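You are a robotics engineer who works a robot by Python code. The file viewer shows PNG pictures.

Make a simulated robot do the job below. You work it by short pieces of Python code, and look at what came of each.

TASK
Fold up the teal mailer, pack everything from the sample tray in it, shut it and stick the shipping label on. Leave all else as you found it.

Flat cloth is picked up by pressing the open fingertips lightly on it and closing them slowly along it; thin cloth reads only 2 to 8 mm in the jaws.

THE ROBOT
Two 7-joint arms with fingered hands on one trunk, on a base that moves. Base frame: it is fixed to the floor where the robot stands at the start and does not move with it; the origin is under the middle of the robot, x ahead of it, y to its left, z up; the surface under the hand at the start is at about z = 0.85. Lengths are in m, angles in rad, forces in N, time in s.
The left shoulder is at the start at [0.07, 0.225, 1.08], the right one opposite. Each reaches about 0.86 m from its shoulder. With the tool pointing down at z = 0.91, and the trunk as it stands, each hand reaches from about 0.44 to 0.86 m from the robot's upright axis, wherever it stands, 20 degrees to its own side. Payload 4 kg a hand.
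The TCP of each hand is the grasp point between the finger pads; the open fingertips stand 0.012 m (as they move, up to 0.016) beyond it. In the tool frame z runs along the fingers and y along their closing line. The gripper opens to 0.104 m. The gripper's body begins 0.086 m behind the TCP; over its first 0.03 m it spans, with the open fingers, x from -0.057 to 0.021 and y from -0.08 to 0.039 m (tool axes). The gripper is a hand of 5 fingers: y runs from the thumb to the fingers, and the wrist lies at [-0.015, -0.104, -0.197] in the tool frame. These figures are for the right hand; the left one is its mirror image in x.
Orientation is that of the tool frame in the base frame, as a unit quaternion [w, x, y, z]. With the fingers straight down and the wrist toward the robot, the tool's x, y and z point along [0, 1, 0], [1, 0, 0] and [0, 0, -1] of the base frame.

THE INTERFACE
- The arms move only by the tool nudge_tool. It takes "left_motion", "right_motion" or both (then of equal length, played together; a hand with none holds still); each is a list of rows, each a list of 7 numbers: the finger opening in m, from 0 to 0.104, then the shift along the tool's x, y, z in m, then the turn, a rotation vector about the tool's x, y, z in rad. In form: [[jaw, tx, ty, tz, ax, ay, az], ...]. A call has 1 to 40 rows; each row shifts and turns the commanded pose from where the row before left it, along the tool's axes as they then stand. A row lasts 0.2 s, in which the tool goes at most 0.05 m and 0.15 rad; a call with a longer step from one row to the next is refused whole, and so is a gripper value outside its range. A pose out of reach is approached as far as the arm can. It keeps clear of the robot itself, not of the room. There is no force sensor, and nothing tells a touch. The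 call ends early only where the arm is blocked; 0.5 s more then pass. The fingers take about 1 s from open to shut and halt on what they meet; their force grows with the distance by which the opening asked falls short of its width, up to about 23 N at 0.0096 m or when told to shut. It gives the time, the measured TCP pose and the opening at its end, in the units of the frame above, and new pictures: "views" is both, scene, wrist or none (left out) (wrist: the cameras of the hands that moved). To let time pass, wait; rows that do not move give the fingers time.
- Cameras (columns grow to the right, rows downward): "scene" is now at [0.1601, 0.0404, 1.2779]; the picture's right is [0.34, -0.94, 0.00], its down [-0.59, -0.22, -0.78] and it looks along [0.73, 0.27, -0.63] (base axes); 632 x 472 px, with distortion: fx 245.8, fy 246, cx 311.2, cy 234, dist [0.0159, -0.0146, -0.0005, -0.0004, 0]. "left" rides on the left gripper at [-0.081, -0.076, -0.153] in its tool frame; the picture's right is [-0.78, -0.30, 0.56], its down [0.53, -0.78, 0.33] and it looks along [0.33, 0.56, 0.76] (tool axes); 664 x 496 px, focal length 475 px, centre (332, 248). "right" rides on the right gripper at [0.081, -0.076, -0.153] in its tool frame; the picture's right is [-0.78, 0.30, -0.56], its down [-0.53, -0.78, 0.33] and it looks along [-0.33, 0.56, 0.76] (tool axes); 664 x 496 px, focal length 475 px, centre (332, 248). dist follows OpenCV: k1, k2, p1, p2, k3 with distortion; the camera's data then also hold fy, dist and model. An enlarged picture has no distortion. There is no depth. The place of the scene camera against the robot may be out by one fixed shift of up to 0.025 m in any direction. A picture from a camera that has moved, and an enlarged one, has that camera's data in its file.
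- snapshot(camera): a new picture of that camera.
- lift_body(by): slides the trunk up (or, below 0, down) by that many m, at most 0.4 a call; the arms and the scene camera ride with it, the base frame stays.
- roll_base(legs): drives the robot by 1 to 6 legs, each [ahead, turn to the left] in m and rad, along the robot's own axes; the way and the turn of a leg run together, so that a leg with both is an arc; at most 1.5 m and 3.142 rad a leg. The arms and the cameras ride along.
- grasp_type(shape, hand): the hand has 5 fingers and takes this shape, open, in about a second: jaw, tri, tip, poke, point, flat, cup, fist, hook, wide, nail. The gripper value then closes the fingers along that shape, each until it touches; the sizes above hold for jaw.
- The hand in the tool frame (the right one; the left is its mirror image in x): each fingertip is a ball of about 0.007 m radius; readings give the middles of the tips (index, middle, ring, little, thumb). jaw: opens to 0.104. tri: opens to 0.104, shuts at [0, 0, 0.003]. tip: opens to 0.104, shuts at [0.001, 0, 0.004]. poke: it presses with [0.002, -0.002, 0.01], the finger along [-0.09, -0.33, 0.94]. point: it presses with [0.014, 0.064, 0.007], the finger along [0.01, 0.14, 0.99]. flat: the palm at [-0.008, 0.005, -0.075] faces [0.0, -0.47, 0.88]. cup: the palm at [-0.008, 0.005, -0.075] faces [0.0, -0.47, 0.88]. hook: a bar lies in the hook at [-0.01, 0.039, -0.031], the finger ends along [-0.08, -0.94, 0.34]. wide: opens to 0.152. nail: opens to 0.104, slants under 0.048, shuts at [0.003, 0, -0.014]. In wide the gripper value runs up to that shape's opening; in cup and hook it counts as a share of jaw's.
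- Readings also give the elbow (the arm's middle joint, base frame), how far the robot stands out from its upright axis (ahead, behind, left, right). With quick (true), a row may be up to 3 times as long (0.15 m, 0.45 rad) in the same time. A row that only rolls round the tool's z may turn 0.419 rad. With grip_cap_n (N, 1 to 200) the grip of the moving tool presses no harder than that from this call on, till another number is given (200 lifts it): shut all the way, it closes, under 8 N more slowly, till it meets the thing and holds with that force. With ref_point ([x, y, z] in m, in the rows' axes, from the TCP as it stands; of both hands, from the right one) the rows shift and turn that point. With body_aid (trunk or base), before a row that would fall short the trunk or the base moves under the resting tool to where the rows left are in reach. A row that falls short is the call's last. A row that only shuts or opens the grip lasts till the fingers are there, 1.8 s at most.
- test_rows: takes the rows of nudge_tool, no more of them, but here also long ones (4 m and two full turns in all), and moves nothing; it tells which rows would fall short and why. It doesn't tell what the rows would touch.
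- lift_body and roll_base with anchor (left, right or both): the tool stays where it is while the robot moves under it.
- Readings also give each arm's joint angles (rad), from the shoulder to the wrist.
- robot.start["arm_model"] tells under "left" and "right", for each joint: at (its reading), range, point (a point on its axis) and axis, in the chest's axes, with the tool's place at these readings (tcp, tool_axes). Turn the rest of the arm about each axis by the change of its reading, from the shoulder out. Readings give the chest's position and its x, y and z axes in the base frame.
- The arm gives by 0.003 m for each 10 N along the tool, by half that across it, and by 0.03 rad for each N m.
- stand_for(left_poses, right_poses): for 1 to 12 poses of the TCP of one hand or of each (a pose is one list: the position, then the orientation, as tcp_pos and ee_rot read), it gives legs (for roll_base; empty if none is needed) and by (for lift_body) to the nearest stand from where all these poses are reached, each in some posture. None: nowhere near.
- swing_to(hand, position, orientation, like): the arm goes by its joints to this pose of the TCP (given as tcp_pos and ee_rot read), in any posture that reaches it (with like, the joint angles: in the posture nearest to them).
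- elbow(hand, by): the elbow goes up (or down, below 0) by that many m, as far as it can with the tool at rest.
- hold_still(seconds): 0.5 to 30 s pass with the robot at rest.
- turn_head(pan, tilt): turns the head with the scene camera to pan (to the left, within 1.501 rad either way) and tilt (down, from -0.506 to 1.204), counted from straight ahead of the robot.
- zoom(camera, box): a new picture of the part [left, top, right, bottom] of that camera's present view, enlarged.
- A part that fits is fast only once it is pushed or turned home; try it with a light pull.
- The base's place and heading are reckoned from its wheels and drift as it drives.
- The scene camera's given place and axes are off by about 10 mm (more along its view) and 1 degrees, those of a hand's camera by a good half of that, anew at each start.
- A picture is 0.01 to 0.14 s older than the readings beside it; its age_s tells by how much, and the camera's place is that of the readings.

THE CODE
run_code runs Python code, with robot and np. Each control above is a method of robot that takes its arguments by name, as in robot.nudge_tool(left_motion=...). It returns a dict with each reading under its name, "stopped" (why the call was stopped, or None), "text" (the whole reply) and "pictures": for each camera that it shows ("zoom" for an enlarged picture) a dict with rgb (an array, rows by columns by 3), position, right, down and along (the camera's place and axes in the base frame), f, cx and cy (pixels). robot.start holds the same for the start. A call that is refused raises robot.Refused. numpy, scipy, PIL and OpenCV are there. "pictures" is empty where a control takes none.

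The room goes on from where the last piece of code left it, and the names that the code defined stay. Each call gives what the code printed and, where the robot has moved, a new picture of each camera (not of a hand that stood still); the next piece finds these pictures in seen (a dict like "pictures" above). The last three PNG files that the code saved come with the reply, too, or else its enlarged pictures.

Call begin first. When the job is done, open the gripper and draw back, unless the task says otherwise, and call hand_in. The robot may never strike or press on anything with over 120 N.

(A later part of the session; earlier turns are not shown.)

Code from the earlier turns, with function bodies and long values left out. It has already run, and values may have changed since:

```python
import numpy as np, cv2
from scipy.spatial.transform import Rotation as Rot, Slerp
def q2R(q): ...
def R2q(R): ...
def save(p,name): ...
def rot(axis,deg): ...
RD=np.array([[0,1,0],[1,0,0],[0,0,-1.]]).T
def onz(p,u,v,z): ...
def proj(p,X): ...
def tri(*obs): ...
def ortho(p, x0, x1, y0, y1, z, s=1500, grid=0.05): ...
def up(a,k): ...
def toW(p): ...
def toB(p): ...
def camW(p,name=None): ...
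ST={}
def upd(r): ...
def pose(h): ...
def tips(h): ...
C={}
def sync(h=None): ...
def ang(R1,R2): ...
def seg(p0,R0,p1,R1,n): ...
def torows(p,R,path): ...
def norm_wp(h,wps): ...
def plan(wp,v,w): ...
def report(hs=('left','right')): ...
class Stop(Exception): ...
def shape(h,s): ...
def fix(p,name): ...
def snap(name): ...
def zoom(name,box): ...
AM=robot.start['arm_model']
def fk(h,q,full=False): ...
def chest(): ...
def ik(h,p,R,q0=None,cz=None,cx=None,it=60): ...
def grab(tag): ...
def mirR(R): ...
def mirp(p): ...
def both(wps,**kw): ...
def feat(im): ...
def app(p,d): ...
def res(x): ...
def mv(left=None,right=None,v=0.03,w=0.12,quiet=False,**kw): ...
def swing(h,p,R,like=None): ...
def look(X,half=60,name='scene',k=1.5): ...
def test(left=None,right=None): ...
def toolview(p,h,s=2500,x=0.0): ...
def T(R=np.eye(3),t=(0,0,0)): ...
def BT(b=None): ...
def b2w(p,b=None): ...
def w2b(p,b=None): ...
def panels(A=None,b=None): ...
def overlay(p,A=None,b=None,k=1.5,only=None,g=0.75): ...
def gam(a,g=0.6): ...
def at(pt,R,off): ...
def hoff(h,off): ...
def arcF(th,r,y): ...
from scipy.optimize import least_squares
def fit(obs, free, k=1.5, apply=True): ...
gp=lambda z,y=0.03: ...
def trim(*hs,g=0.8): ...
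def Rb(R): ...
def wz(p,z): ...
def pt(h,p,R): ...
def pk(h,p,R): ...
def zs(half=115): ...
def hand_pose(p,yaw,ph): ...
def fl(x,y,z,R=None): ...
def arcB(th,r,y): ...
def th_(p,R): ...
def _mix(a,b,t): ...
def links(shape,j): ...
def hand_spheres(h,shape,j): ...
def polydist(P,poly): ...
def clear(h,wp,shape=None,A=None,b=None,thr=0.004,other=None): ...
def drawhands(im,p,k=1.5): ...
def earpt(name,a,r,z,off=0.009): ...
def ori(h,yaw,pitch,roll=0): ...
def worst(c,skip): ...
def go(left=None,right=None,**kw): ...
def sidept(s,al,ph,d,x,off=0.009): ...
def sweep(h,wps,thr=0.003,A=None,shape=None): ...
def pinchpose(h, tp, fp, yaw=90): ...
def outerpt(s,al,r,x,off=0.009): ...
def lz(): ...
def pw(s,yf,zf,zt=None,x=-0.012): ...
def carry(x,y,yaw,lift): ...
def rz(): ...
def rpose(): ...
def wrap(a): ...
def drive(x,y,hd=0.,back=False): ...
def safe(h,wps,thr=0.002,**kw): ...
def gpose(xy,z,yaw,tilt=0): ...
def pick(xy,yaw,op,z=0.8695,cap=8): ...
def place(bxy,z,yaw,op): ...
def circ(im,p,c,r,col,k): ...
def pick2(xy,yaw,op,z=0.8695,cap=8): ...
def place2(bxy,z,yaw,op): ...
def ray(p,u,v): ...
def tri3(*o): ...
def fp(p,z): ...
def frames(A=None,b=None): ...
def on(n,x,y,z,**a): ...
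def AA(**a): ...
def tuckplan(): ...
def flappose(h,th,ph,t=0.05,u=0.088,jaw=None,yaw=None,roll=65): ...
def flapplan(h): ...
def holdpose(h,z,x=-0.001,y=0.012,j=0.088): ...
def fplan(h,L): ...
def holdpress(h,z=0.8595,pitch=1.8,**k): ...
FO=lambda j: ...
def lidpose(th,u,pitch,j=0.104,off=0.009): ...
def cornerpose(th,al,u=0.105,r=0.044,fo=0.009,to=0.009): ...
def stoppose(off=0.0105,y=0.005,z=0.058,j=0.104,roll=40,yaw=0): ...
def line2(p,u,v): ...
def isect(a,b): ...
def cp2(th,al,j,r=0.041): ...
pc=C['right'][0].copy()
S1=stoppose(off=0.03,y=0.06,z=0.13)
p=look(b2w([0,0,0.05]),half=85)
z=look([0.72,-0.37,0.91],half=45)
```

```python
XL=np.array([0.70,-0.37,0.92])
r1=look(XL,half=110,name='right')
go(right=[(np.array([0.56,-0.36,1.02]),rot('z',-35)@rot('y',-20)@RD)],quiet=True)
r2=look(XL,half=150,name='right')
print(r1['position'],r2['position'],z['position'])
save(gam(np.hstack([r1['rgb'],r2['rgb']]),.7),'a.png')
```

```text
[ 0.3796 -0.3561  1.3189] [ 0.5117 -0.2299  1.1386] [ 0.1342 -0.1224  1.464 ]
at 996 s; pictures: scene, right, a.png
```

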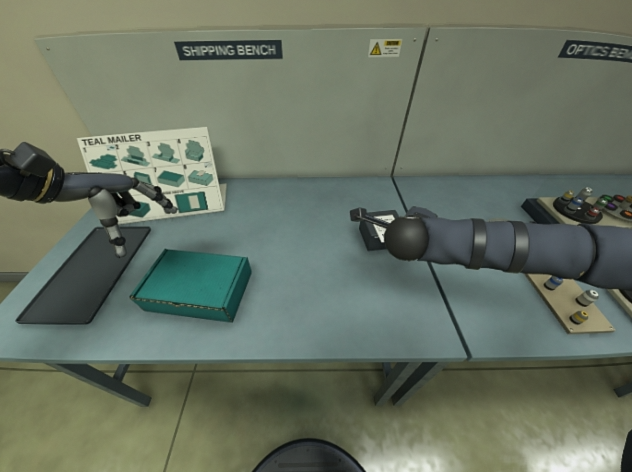

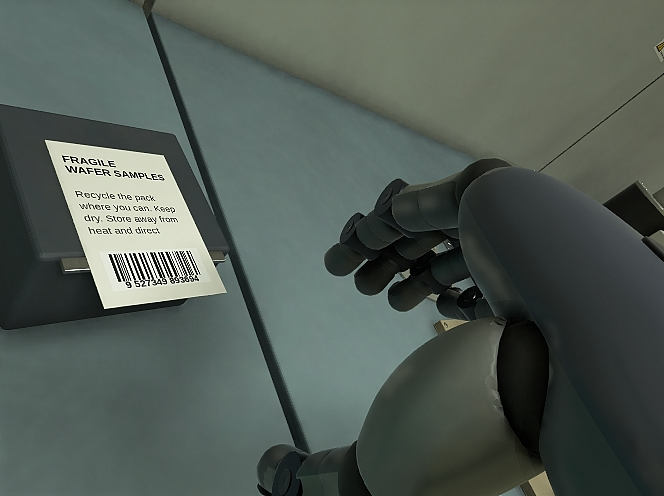

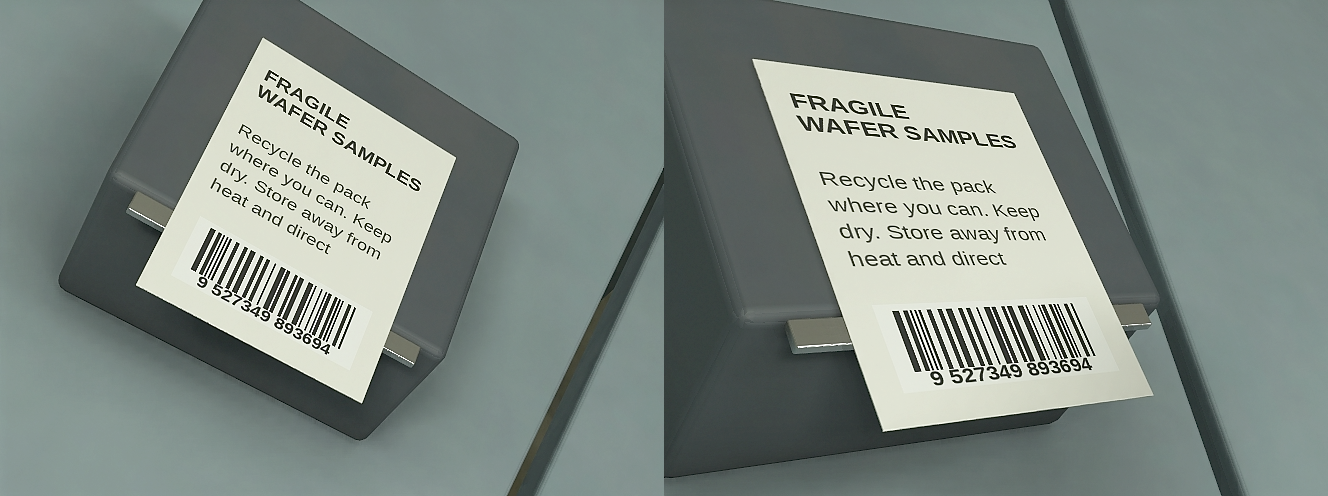

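```python
k=1.5
pts={'FL':((263,38),(752,59),(284,246)),'FR':((456,158),(1014,93),(518,223)),'NR':((362,403),(1153,395),(664,481)),'NL':((136,285),(883,431),(406,510)),
'barL':((127,209),(791,346),(334,455)),'barR':((414,362),(1151,323),(668,422)),'boxNLtop':((112,178),(742,318),(298,437)),'boxFRtop':((518,140),(1037,47),(548,171)),'boxNRtop':((443,359),(1158,299),(680,396))}
LP={}
for n,(a,b,c) in pts.items():
    LP[n],e=tri3((r1,*a),(r2,b[0]-664,b[1]),(z,c[0]/k,c[1]/k)); print(n,LP[n],e,'hand only',tri3((r1,*a),(r2,b[0]-664,b[1]))[0])
print(np.linalg.norm(LP['FL']-LP['NL']),np.linalg.norm(LP['FR']-LP['NR']),np.linalg.norm(LP['FL']-LP['FR']),np.linalg.norm(LP['NL']-LP['NR']))
d=(LP['FL']+LP['FR']-LP['NL']-LP['NR'])/2; print('yaw',np.degrees(np.arctan2(d[1],d[0])),d)
print('box bottom',onz(r1,59,284,.851),onz(r1,360,440,.851),onz(z,260/k,601/k,.851),onz(z,622/k,562/k,.851),onz(z,167/k,368/k,.851))
```

```text
FL [ 0.7538 -0.3128  0.9247] [0.5, 1.5, 1.3] hand only [ 0.7561 -0.3125  0.922 ]
FR [ 0.7639 -0.389   0.9251] [0.6, 1.2, 1.3] hand only [ 0.7646 -0.3887  0.9241]
NR [ 0.6493 -0.4043  0.9253] [0.9, 1.6, 1.2] hand only [ 0.6497 -0.4041  0.9242]
NL [ 0.6387 -0.3282  0.9251] [0.9, 1.7, 1.1] hand only [ 0.6398 -0.328   0.923 ]
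barL [ 0.6626 -0.3125  0.9227] [0.4, 1.7, 1.3] hand only [ 0.6644 -0.3124  0.9195]
barR [ 0.6755 -0.4128  0.9241] [1.4, 1.3, 1.2] hand only [ 0.6757 -0.4121  0.924 ]
boxNLtop [ 0.6698 -0.3034  0.9225] [0.4, 1.7, 1.5] hand only [ 0.6721 -0.3033  0.9184]
boxFRtop [ 0.7929 -0.4055  0.9232] [1.1, 1.2, 1.6] hand only [ 0.7938 -0.405   0.9223]
boxNRtop [ 0.6871 -0.4207  0.9217] [0.1, 1.4, 1.4] hand only [ 0.6875 -0.4208  0.9203]
0.11604484414489381 0.11555310238336214 0.07690905824097007 0.07689709700966223
yaw 7.610771338509784 [ 0.1148  0.0153 -0.0003]
box bottom [ 0.6711 -0.3029  0.851 ] [ 0.6866 -0.4196  0.851 ] [ 0.67   -0.3042  0.851 ] [ 0.6857 -0.4217  0.851 ] [ 0.7762 -0.2895  0.851 ]
at 996 s; pictures: none, as the robot has not moved
```

```python
LY=7.6; LN=(LP['NL']+LP['NR'])/2; LN[2]=0.924; lu=rot('z',LY)@[1,0,0]
def Rtop(yaw,tilt=0,base=LY):
    # thumb on top, fingers under; yaw = hand's heading against the label, tilt = far end down
    R=np.stack([[0,-1,0],[0,0,-1],[1,0,0]],1).astype(float)
    return rot('z',base)@rot('y',tilt)@rot('z',yaw)@R
rng=np.random.default_rng(0)
def postures(h,p,R,n=40):
    rg=np.array(AM[h]['range']); out=[]
    for i in range(n):
        q,e=ik(h,p,R,q0=rg[:,0]+rng.random(7)*(rg[:,1]-rg[:,0]),it=80)
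        if e<1e-3:
            cp,cR=chest(); P=fk(h,q,True)[2]@cR.T+cp
            out.append((round(float(np.minimum(q-rg[:,0],rg[:,1]-q).min()),2),np.round(q,2),np.round(P[3],2)))
    return sorted(out,key=lambda a:-a[0])
for yaw in (0,30,60):
    print('yaw',yaw)
    for o in postures('right',LN+0.009*lu,Rtop(yaw))[:6]: print(o)
```

```text
yaw 0
(0.84, array([ 0.89,  0.92, -1.38,  1.67,  0.21, -0.67, -1.91]), array([ 0.24, -0.57,  1.13]))
(0.48, array([ 0.4 ,  0.71, -0.63,  1.67,  0.31, -0.79, -2.52]), array([ 0.18, -0.53,  1.03]))
(0.14, array([ 1.61,  0.75, -2.43,  1.67, -0.05, -0.63, -1.01]), array([ 0.32, -0.54,  1.26]))
(0.13, array([ 0.27,  0.48, -0.31,  1.67,  0.32, -0.87, -2.87]), array([ 0.16, -0.47,  0.98]))
(0.05, array([ 1.66,  0.7 , -2.51,  1.67, -0.09, -0.63, -0.91]), array([ 0.33, -0.52,  1.27]))
(0.04, array([ 0.36,  0.65, -0.53,  1.67, -2.82,  0.81,  0.52]), array([ 0.18, -0.51,  1.02]))
yaw 30
(1.07, array([ 0.99,  1.01, -1.46,  1.45, -1.34,  0.27, -0.58]), array([ 0.23, -0.59,  1.16]))
(1.07, array([ 0.54,  0.87, -0.73,  1.45, -1.72,  0.58, -0.55]), array([ 0.2 , -0.57,  1.08]))
(1.06, array([ 1.02,  1.01, -1.5 ,  1.45, -1.31,  0.25, -0.6 ]), array([ 0.23, -0.59,  1.16]))
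(0.99, array([ 1.07,  1.01, -1.58,  1.45, -1.25,  0.23, -0.63]), array([ 0.24, -0.59,  1.17]))
(0.81, array([ 0.33,  0.51, -0.11,  1.45, -2.05,  0.99, -0.73]), array([ 0.18, -0.48,  0.99]))
(0.71, array([ 0.32,  0.38,  0.04,  1.45, -2.15,  1.1 , -0.81]), array([ 0.18, -0.45,  0.98]))
yaw 60
(0.87, array([ 1.11,  0.83, -1.53,  0.91, -0.57,  0.93, -1.66]), array([ 0.28, -0.55,  1.16]))
(0.87, array([ 0.86,  0.77, -0.94,  0.91, -1.06,  1.08, -1.5 ]), array([ 0.26, -0.54,  1.11]))
(0.87, array([ 1.02,  0.82, -1.33,  0.91, -0.74,  0.97, -1.6 ]), array([ 0.27, -0.55,  1.14]))
(0.82, array([ 0.76,  0.69, -0.65,  0.91, -1.3 ,  1.18, -1.45]), array([ 0.26, -0.52,  1.08]))
(0.79, array([ 0.73,  0.67, -0.57,  0.91,  1.77, -1.22,  1.7 ]), array([ 0.26, -0.52,  1.08]))
(0.79, array([ 0.73,  0.67, -0.57,  0.91,  1.78, -1.21,  1.7 ]), array([ 0.26, -0.52,  1.08]))
at 996 s; pictures: none, as the robot has not moved
```

```python
go(right=[(np.array([0.50,-0.37,1.13]),rot('y',-15)@RD)],quiet=True)
shape('right','tri'); go(right=[(None,None,0.032),None],quiet=True)
RL=Rtop(0); pre=np.array([0.58,-0.375,1.10])
q,e=ik('right',pre,RL,q0=[0.89,0.92,-1.38,1.67,0.21,-0.67,-1.91]); print(np.round(q,2),e)
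swing('right',pre,RL,like=q)
print(test(right=[(LN-0.04*lu+[0,0,0.03],RL),(LN-0.03*lu,RL),(LN+0.009*lu,RL),(LN+0.0*lu+[0,0,0.08],RL)]))
```

```text
[ 1.17  1.23 -1.31  2.19  0.61 -0.98 -2.06] 1.7420171095482683e-06
None
right tcp [ 0.58   -0.3758  1.1023] err mm [-0.  -0.8  2.3] rot err 0.2 open 0.0324 q [ 1.2   1.23 -1.31  2.19  0.64 -1.   -2.07]
['every row is in reach']
at 1006 s; pictures: scene, right
```

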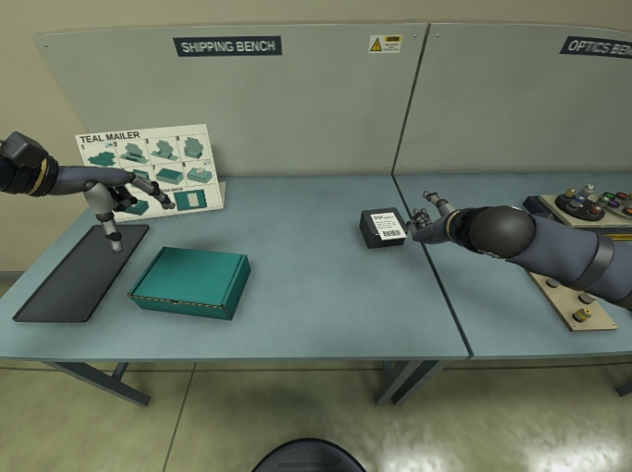

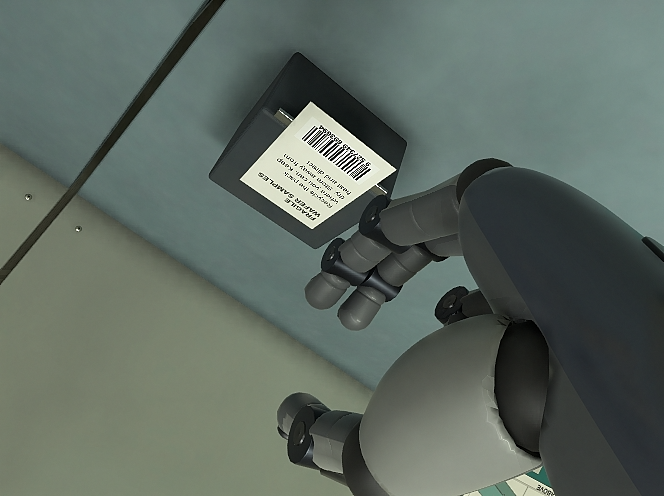

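```python
go(right=[(LN-0.05*lu+[0,0,0.05],RL),(LN-0.025*lu,RL)],v=0.02,quiet=True); trim('right')
pr=snap('right'); ps=look(LN,half=40)
def mark(p,P,k=1.5):
    im=up(gam(p['rgb'],.7),k).copy()
    for uv in proj(p,np.array(P))*k: cv2.drawMarker(im,(int(round(uv[0])),int(round(uv[1]))),(255,0,0),cv2.MARKER_CROSS,9,1)
    return im
P=[LP[n] for n in ('FL','FR','NL','NR','barL','barR')]+list(tips('right')[[0,1,4]])
save(mark(pr,P),'a.png'); save(mark(ps,P),'b.png'); print(tips('right')[[0,1,4]])
```

```text
right tcp [ 0.6193 -0.3689  0.9244] err mm [0.  0.7 0.4] rot err 0.4 open 0.0324 q [ 0.89  1.01 -1.4   1.81  0.18 -0.72 -1.85]
[[ 0.6242 -0.3763  0.9019]
 [ 0.6222 -0.3598  0.9015]
 [ 0.6223 -0.3686  0.9485]]
at 1009 s; pictures: scene, right, a.png, b.png
```

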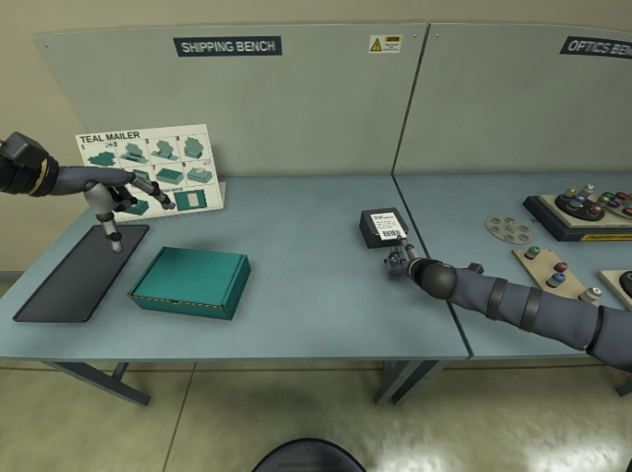

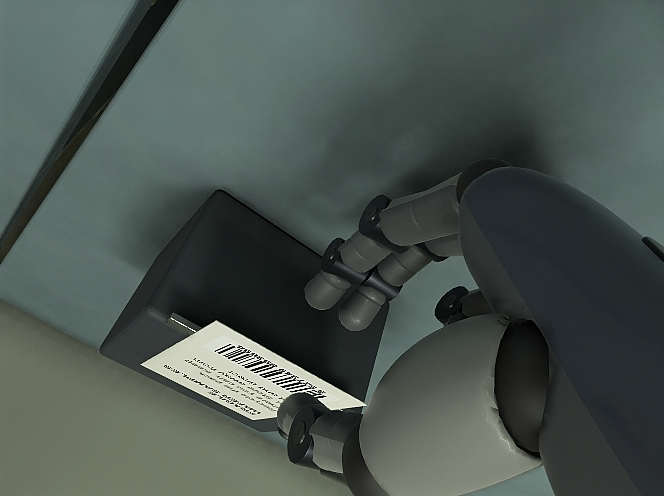

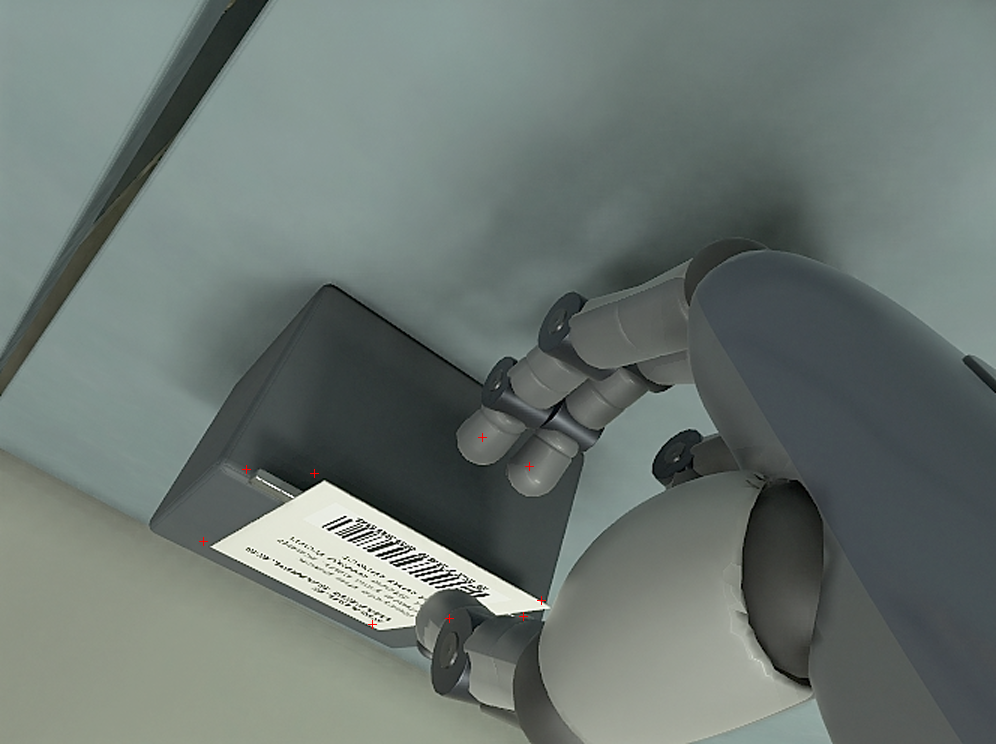

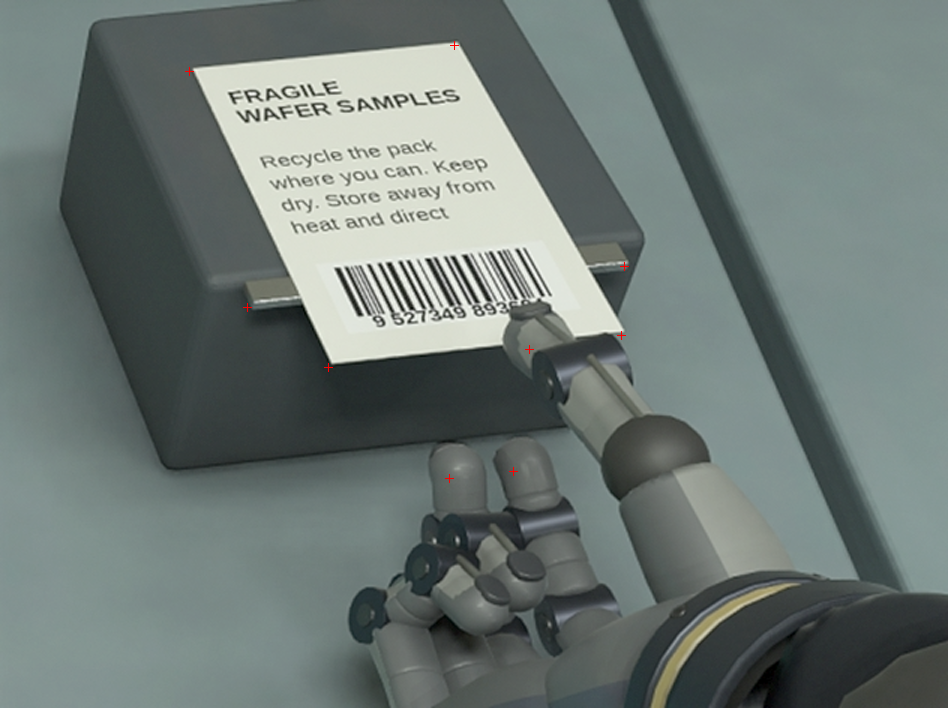

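```python
N2={}
for n,a,b in [('NR',(324,480),(624,331)),('NL',(550,607),(331,364)),('FR',(211,549),(457,42))]:
    N2[n],e=tri3((pr,a[0]/1.5,a[1]/1.5),(ps,b[0]/1.5,b[1]/1.5)); print(n,N2[n],e)
LN=(N2['NL']+N2['NR'])/2; print(LN)
G0=wz(LN+0.0085*lu,LN[2]-0.0005)
go(right=[(G0,RL)],v=0.008); print(tips('right')[[0,1,4]])
pr=snap('right'); ps=look(LN,half=40)
save(gam(np.hstack([pr['rgb'][:472],ps['rgb']]),.7),'a.png')
```

```text
NR [ 0.6465 -0.4031  0.9279] [1.4, 1.4]
NL [ 0.636  -0.3275  0.9277] [1.1, 1.1]
FR [ 0.7592 -0.3871  0.9286] [1.4, 1.4]
[ 0.6412 -0.3653  0.9278]
right tcp [ 0.6517 -0.364   0.9282] err mm [2.  0.2 0.9] rot err 0.2 open 0.0324 q [ 0.94  0.94 -1.41  1.71  0.25 -0.69 -1.91]
[[ 0.6565 -0.3714  0.9057]
 [ 0.6546 -0.3549  0.9053]
 [ 0.6547 -0.3637  0.9523]]
at 1010 s; pictures: scene, right, a.png
```

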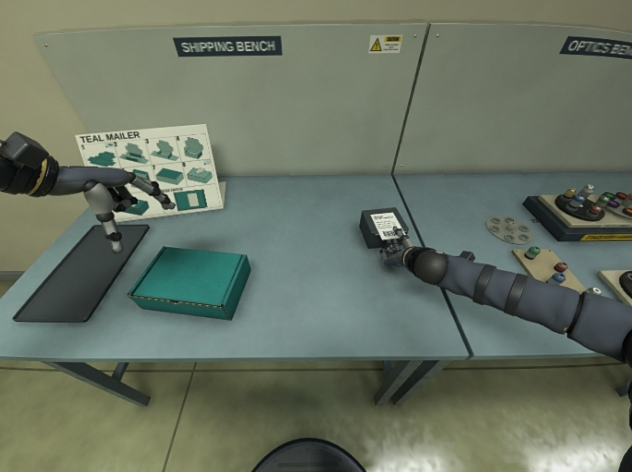

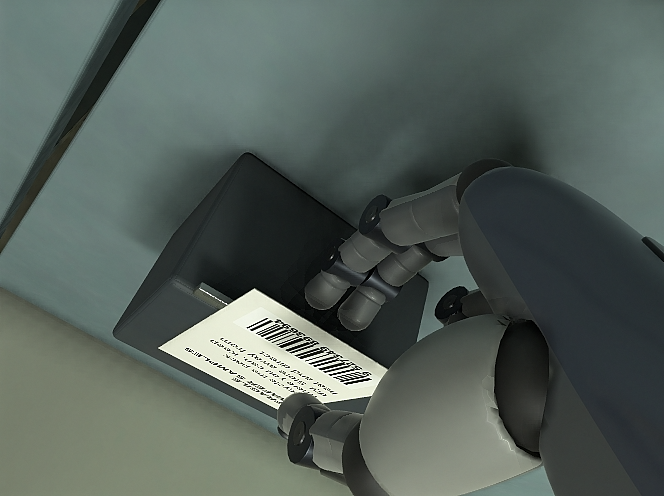

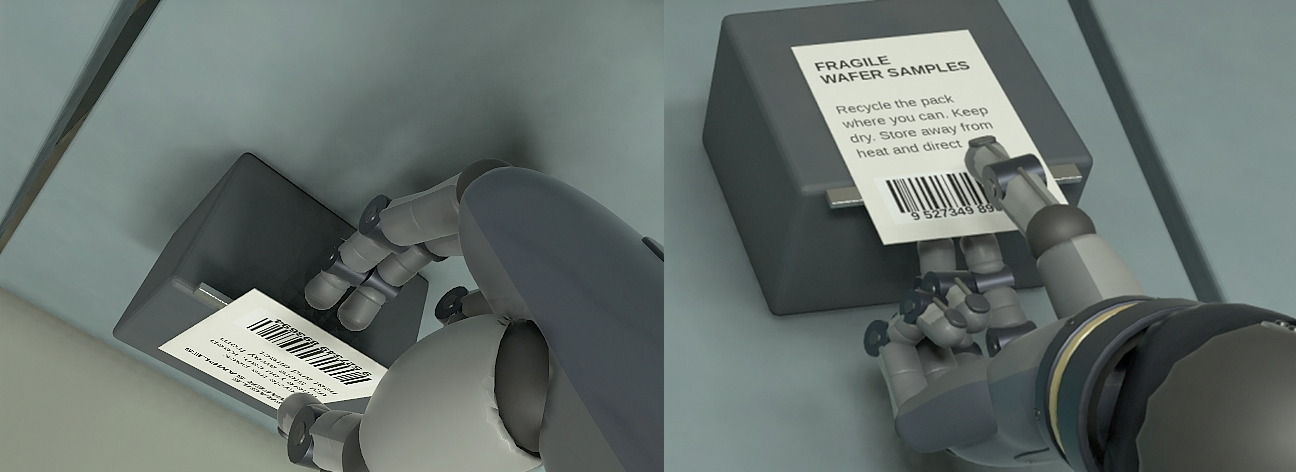

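```python
G0=G0-0.0015*lu-[0,0,0.002]
go(right=[(G0,RL,0.012),None,None],v=0.003); print(tips('right')[[0,1,4]])
a=zoom('right',[200,230,460,425])
go(right=[(None,None,0.0)],grip_cap_n=12); print(tips('right')[[0,1,4]])
b=zoom('right',[200,230,460,425]); ps=look(LN+0.03*lu,half=40)
save(gam(np.hstack([a['rgb'],b['rgb']]),.7),'a.png'); save(gam(ps['rgb'],.7),'b.png')
```

```text
right tcp [ 0.6485 -0.3654  0.9248] err mm [ 0.3 -1.  -0.5] rot err 0.2 open 0.0130 q [ 0.93  0.95 -1.41  1.71  0.24 -0.69 -1.9 ]
[[ 0.653  -0.3723  0.9138]
 [ 0.6512 -0.3559  0.9128]
 [ 0.652  -0.3652  0.9386]]
right tcp [ 0.6487 -0.3654  0.9249] err mm [ 0.5 -1.1 -0.4] rot err 0.3 open 0.0002 q [ 0.94  0.95 -1.41  1.71  0.24 -0.69 -1.9 ]
[[ 0.6526 -0.373   0.9209]
 [ 0.6505 -0.3576  0.9208]
 [ 0.6509 -0.3648  0.9318]]
at 1012 s; pictures: scene, right, a.png, b.png
```

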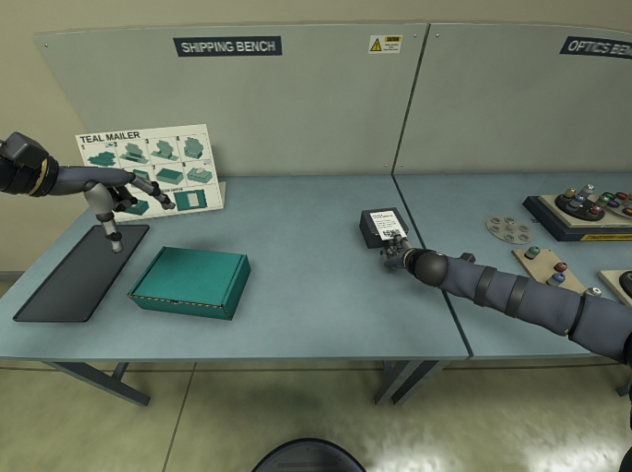

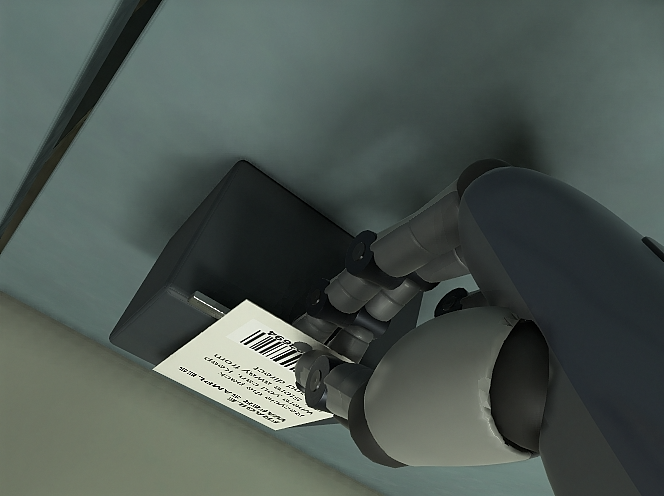

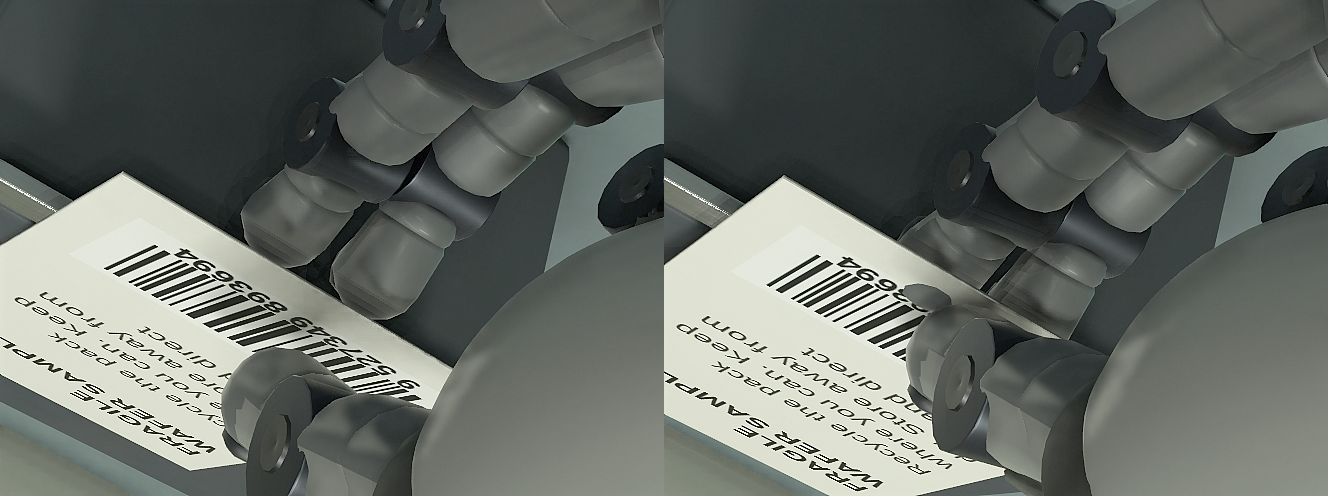

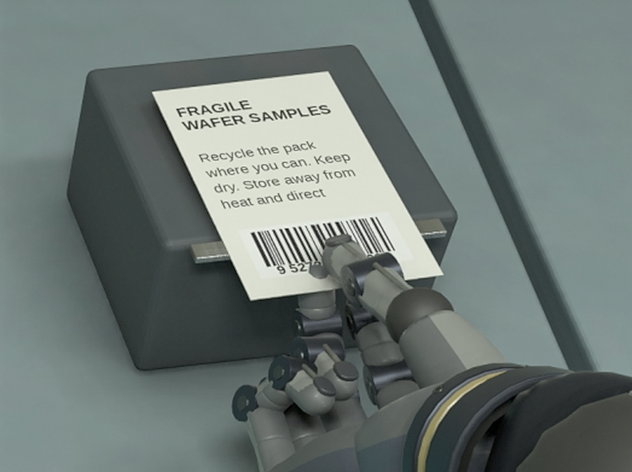

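```python
go(right=[(G0+[0,0,0.012]-0.004*lu,RL,0.0)],v=0.003,grip_cap_n=6)
go(right=[(G0+[0,0,0.06]-0.03*lu,RL,0.0)],v=0.01); print(ST['right_fingertips'])
pr=snap('right'); ps=look(C['right'][0]+0.05*lu,half=45)
save(gam(up(pr['rgb'],1.5),.7),'a.png'); save(gam(up(ps['rgb'],1.5),.7),'b.png')
```

```text
right tcp [ 0.6459 -0.3653  0.9373] err mm [ 1.7 -0.4 -0. ] rot err 0.3 open 0.0002 q [ 0.96  0.96 -1.41  1.75  0.26 -0.71 -1.92]
right tcp [ 0.6193 -0.3692  0.9868] err mm [ 0.9 -0.9  1.5] rot err 0.4 open 0.0002 q [ 1.01  1.07 -1.4   1.93  0.35 -0.8  -1.95]
[[0.0076, 0.0046, 0.0044], [-0.0097, 0.0039, 0.0044], [-0.0241, -0.005, -0.0655], [-0.037, -0.0058, -0.0711], [0.0007, -0.0067, 0.0027]]
at 1016 s; pictures: scene, right, a.png, b.png
```

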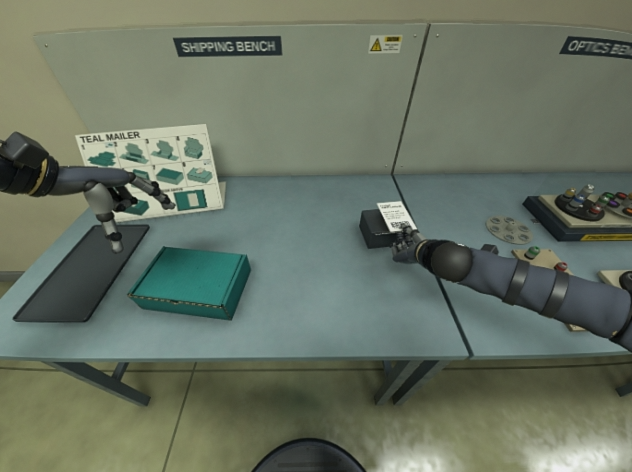

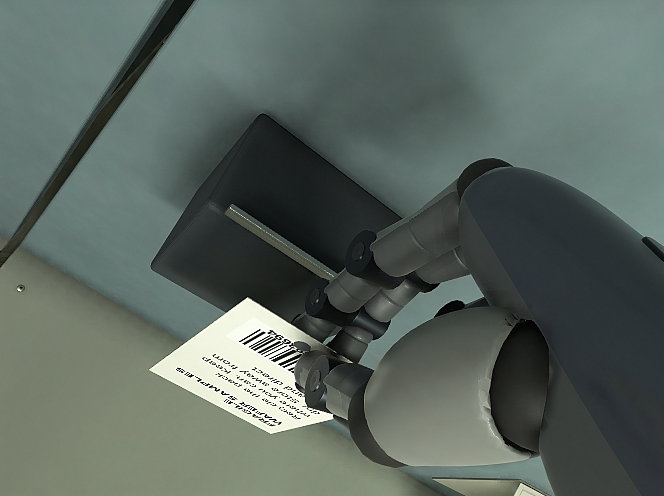

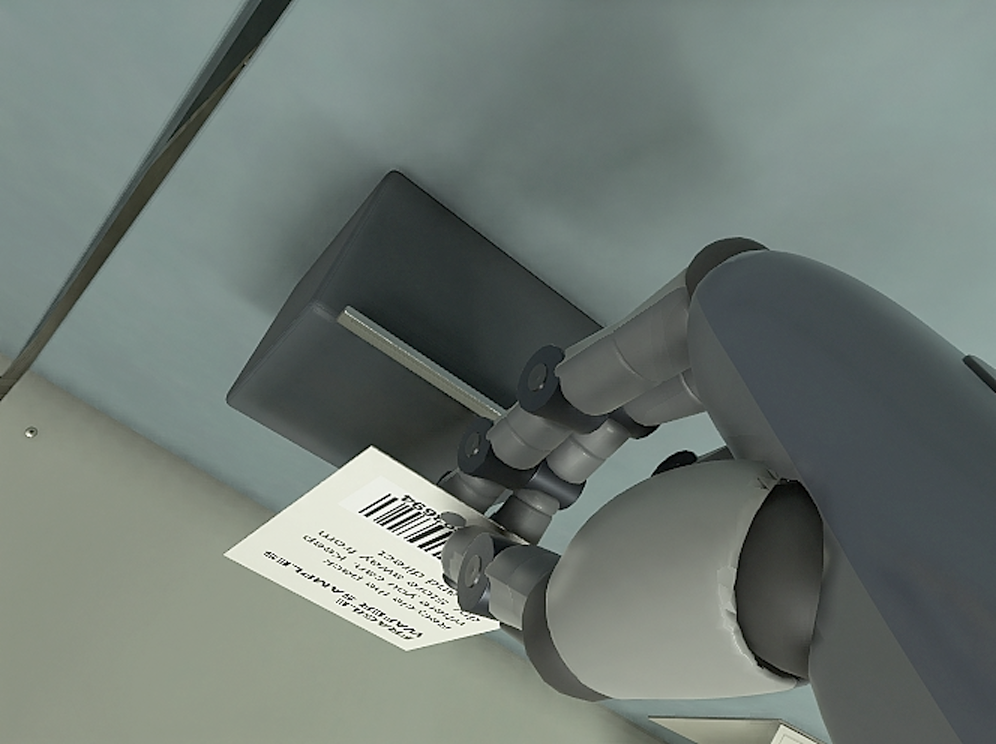

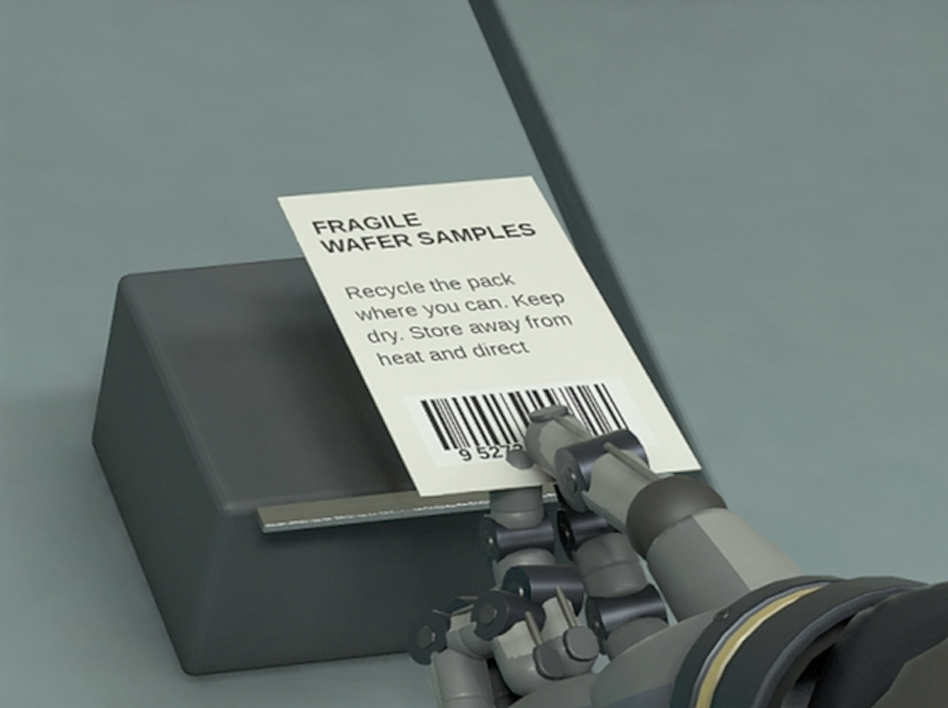

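```python
LC={'FL':[.058,.0383,0],'FR':[.058,-.0383,0],'NL':[-.058,.0383,0],'NR':[-.058,-.0383,0]}
def labfit(obs,M0,k=1.5):
    def un(x): return M0@T(Rot.from_rotvec(x[3:]).as_matrix(),x[:3])
    def res(x):
        M=un(x); return np.concatenate([(proj(p,(M@np.r_[LC[n],1])[:3])[0]-np.array([u,v])/k)*np.linalg.norm(M[:3,3]-p['position'])/p['f']*1000 for p,n,u,v in obs])
    s=least_squares(res,np.zeros(6),x_scale=[.01]*3+[.1]*3); print('res mm',np.round(s.fun,1)); return un(s.x)
def desc(M): return np.round(M[:3,3],4),np.round(Rot.from_matrix(M[:3,:3]).as_euler('ZYX',degrees=True),1)
p_,R_=pose('right')
ML=labfit([(pr,'NR',372,446),(pr,'FR',224,554),(pr,'FL',408,651),(ps,'FL',278,197),(ps,'FR',532,177),(ps,'NL',421,496),(ps,'NR',702,469)],T(rot('z',LY),p_+0.05*lu))
print(desc(ML)); GL=np.linalg.inv(T(R_,p_))@ML; print(GL); ref=pr
go(right=[(np.array([0.56,-0.36,1.08]),None)],v=0.02,quiet=True)
print(ST['right_elbow'],[k for k in ST if 'out' in k or 'stand' in k])
```

```text
res mm [-1.8  1.5 -1.8  0.2 -2.2  1.3 -1.1  0.8 -1.3  1.9 -0.2  1.  -0.4  2.2]
(array([ 0.6667, -0.36  ,  0.9944]), array([ 8.4, -3.5,  2.6]))
[[-0.01   -0.9991  0.0406 -0.0027]
 [-0.0622 -0.0399 -0.9973 -0.0077]
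 [ 0.998  -0.0125 -0.0618  0.0482]
 [ 0.      0.      0.      1.    ]]
[0.3577, -0.351, 1.2041] ['stands out', "left joints allow a turn about the tool's z of", "right joints allow a turn about the tool's z of", 'right hand out of reach, approached as far as the arm can', 'left hand out of reach, approached as far as the arm can']
at 1017 s; pictures: scene, right
```

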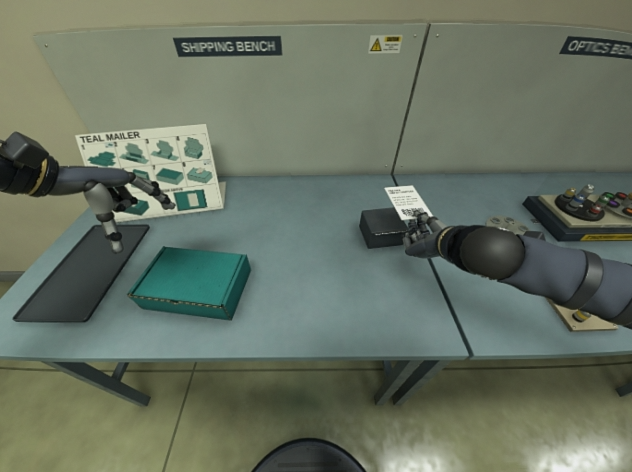

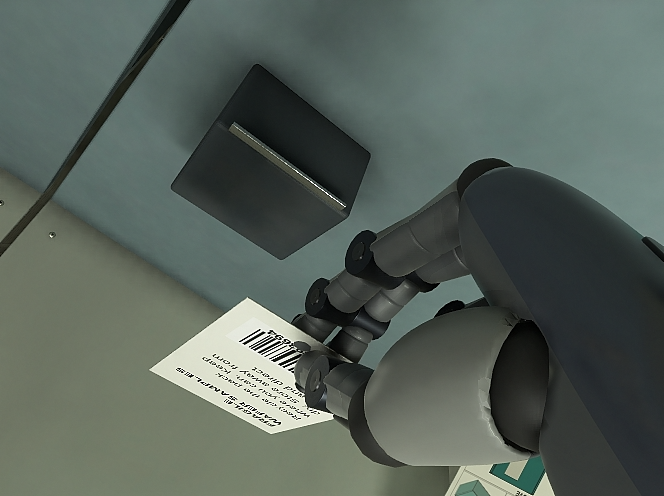

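```python
drive(-0.08,0.22,0.0,back=True)
report(); print(chest()[0])
p=look(b2w([0,0,0.05]),half=85); save(overlay(p,only=['F','lid','base']),'a.png')
```

```text
None (np.float64(-0.06313733094455652), np.float64(0.21856078660454523), -0.034)
(np.float64(-0.06760938206295823), np.float64(0.21920169127327677), 0.005999999999999978)
left tcp [0.4131 0.4936 1.1504] err mm [0. 0. 0.] rot err 0.0 open 0.0996 q [ 1.71  1.36 -1.44  2.03  1.68 -1.11  0.47]
right tcp [ 0.4996 -0.0449  1.0809] err mm [0. 0. 0.] rot err 0.0 open 0.0002 q [ 1.13  1.23 -1.32  2.26  0.53 -1.02 -1.98]
[-0.0682  0.2197  1.2532]
at 1027 s; pictures: scene, right, left, a.png
```

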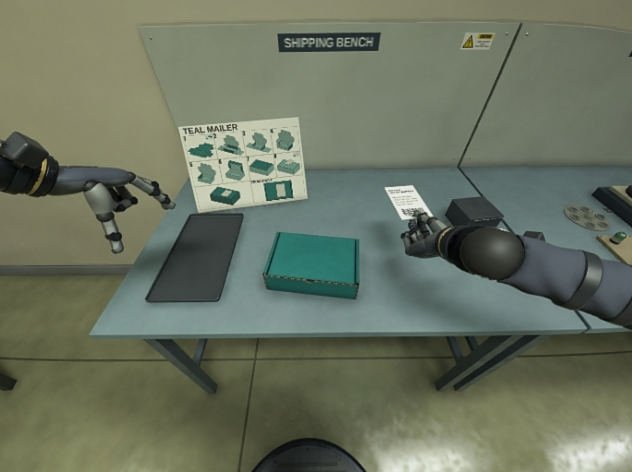

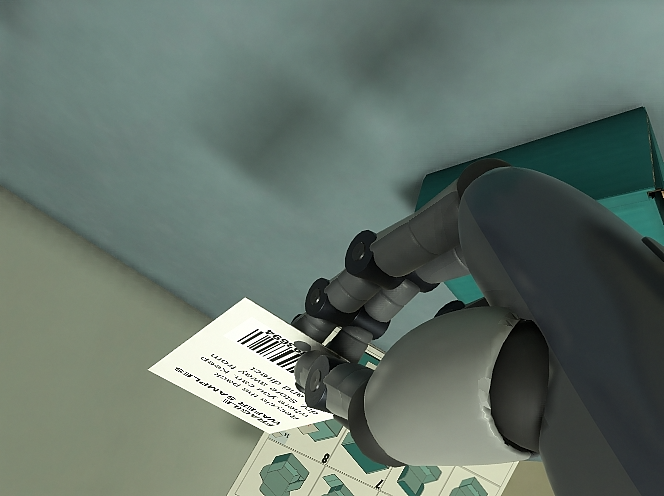

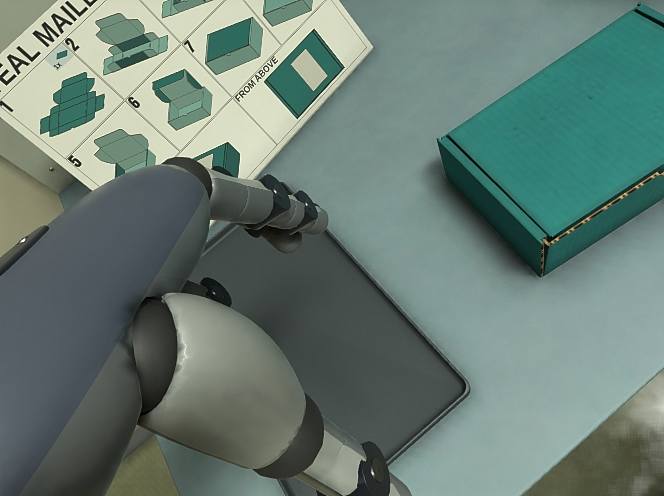

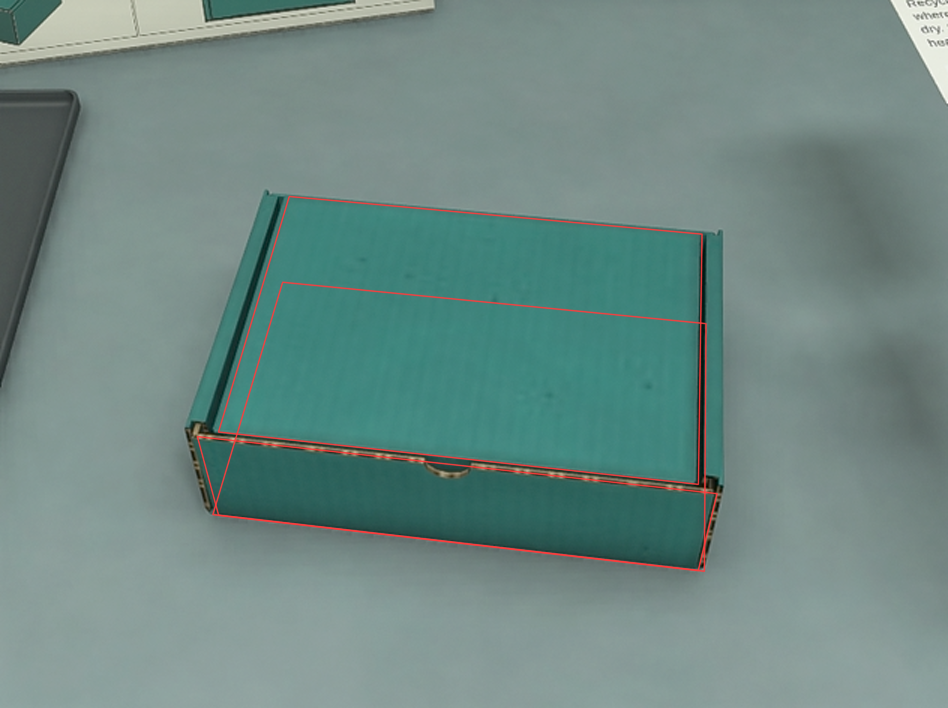

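```python
fit([(p,'base',3,212,512),(p,'base',0,703,570),(p,'F',1,195,435),(p,'F',2,712,490),(p,'lid',0,703,234),(p,'lid',3,283,196),(p,'lid',2,215,430),(p,'lid',1,698,483)],['x','y','yaw'])
shape('left','point')
FE=np.array([0.059,-0.0205,0.0752])
def labM(tilt,h=0.): return BT()@T(t=FE+[0,0,h])@T(rot('y',tilt))@T(t=[-0.058,0,0])
def handfor(M): 
    H=M@np.linalg.inv(GL); return (H[:3,3],H[:3,:3])
for t_ in (17,20,23):
    w=handfor(labM(t_)); print(t_,w2b(w[0]),clear('right',w+(0.0,),thr=0.012),clear('right',w+(0.012,),thr=0.008))
Rw=[handfor(labM(10,0.09)),handfor(labM(21,0.03))]
print(test(right=Rw+[handfor(labM(21))]),sweep('right',Rw,thr=0.01))
Rp=ori('left',15,0,50)
PL=pt('left',b2w([0.046,-0.0205,0.0752+0.005+0.008]),Rp)
print(ik('left',*PL),clear('left',PL,thr=0.01,other=handfor(labM(21))+(0.0,'tri')))
print(test(left=[(PL[0]+[0,0.05,0.08],Rp),PL]))
```

```text
{'x': 523.4, 'y': 186.8, 'yaw': -8.5} res [-1.  1. -1. -1.  0.  0.  2.  2. -3. -1.  4. -1.  1.  1. -2. -0.]
17 [-0.0442 -0.0229  0.102 ] {'F:m1': -0.1, 'F:m2': -0.1, 'F:r1': 6.1, 'F:r2': 6.1, 'F:l1': 9, 'F:l2': 9, 'lid:m1': 6.6, 'lid:m2': 5.8, 'lid:mtip': 8.9, 'tuck:m1': 6.6, 'tuck:m2': 6.1} {'F:m1': -1.3, 'F:m2': -1.3, 'F:r1': 6.1, 'F:r2': 6.1, 'lid:m1': 6.1, 'lid:m2': 2.1, 'lid:mtip': 4.2, 'tuck:m1': 6.1, 'tuck:m2': 2.1}
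20 [-0.0427 -0.0229  0.1073] {'F:m1': 7.1, 'F:m2': 7.1} {'F:m1': 5.1, 'F:m2': 5.1}
23 [-0.0409 -0.0229  0.1126] {} {}
['every row is in reach'] {}
(array([ 1.0985,  0.5257, -1.4649,  1.3452,  1.9552, -0.4654,  0.2091]), np.float64(3.1162962434452384e-06)) {'lid:itip': 7.8, 'lid:r1': 0.6, 'lid:r2': 0.6, 'lid:rtip': 7.3, 'lid:l1': -7.6, 'lid:l2': -7.6, 'lid:ltip': 1.2}
['every row is in reach']
at 1029 s; pictures: scene, right, left
```

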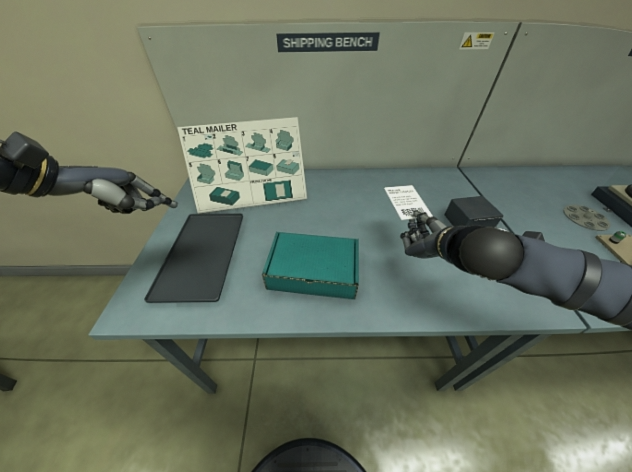

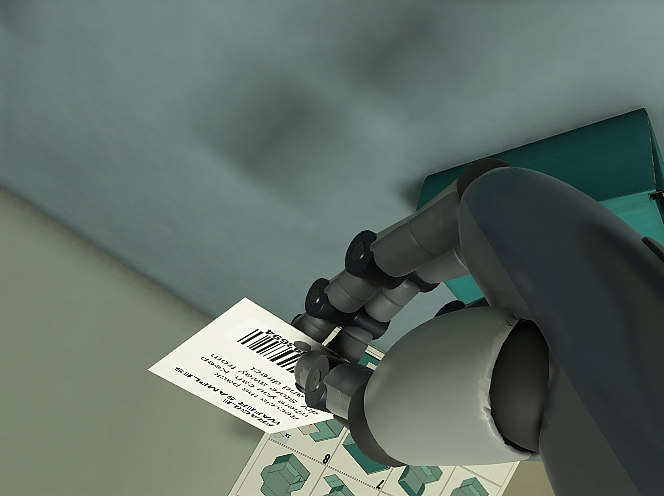

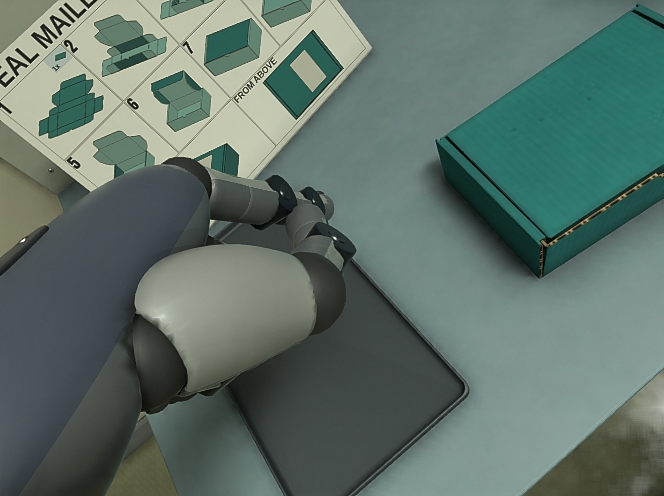

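```python
Rp=ori('left',75,10,0)
PL=pt('left',b2w([0.046,-0.0205,0.0752+0.005+0.008]),Rp)
print(ik('left',*PL),clear('left',PL,thr=0.02,other=handfor(labM(21))+(0.0,'tri')))
safe('right',[handfor(labM(10,0.09)),handfor(labM(21,0.04)),handfor(labM(21,0.015))],v=0.018,w=0.08,quiet=True); trim('right')
safe('left',[(PL[0]+[-0.02,0.12,0.10],Rp),(PL[0]+[0,0.04,0.06],Rp)],quiet=True)
def labover(p,M,k=1.5):
    im=overlay(p,only=['lid'],k=k)
    for MM,col in ((M,(0,80,255)),(labM(0),(255,160,0))):
        uv=proj(p,np.array([(MM@np.r_[LC[n],1])[:3] for n in ('FL','FR','NR','NL')]))*k
        cv2.polylines(im,[np.round(uv*8).astype(np.int32)],True,col,1,cv2.LINE_AA,3)
    return im
def curM(): p_,R_=pose('right'); return T(R_,p_)@GL
ps=look(b2w([0,-0.02,0.08]),half=60); pl=snap('left'); pr=snap('right')
save(labover(ps,curM()),'a.png'); save(labover(pl,curM()),'b.png'); save(labover(pr,curM()),'c.png')
```

```text
(array([ 1.2544,  0.2838, -1.4166,  0.8935,  2.031 , -0.962 , -1.1419]), np.float64(8.923330844374748e-05)) {'lid:i2': 9, 'lid:itip': 7.8}
right tcp [0.481  0.1677 0.9747] err mm [ 2.6 -2.6 -1.4] rot err 0.5 open 0.0002 q [ 1.1   0.33 -1.36  1.85  0.65 -1.74 -1.66]
at 1037 s; pictures: scene, right, left, a.png, b.png, c.png
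```

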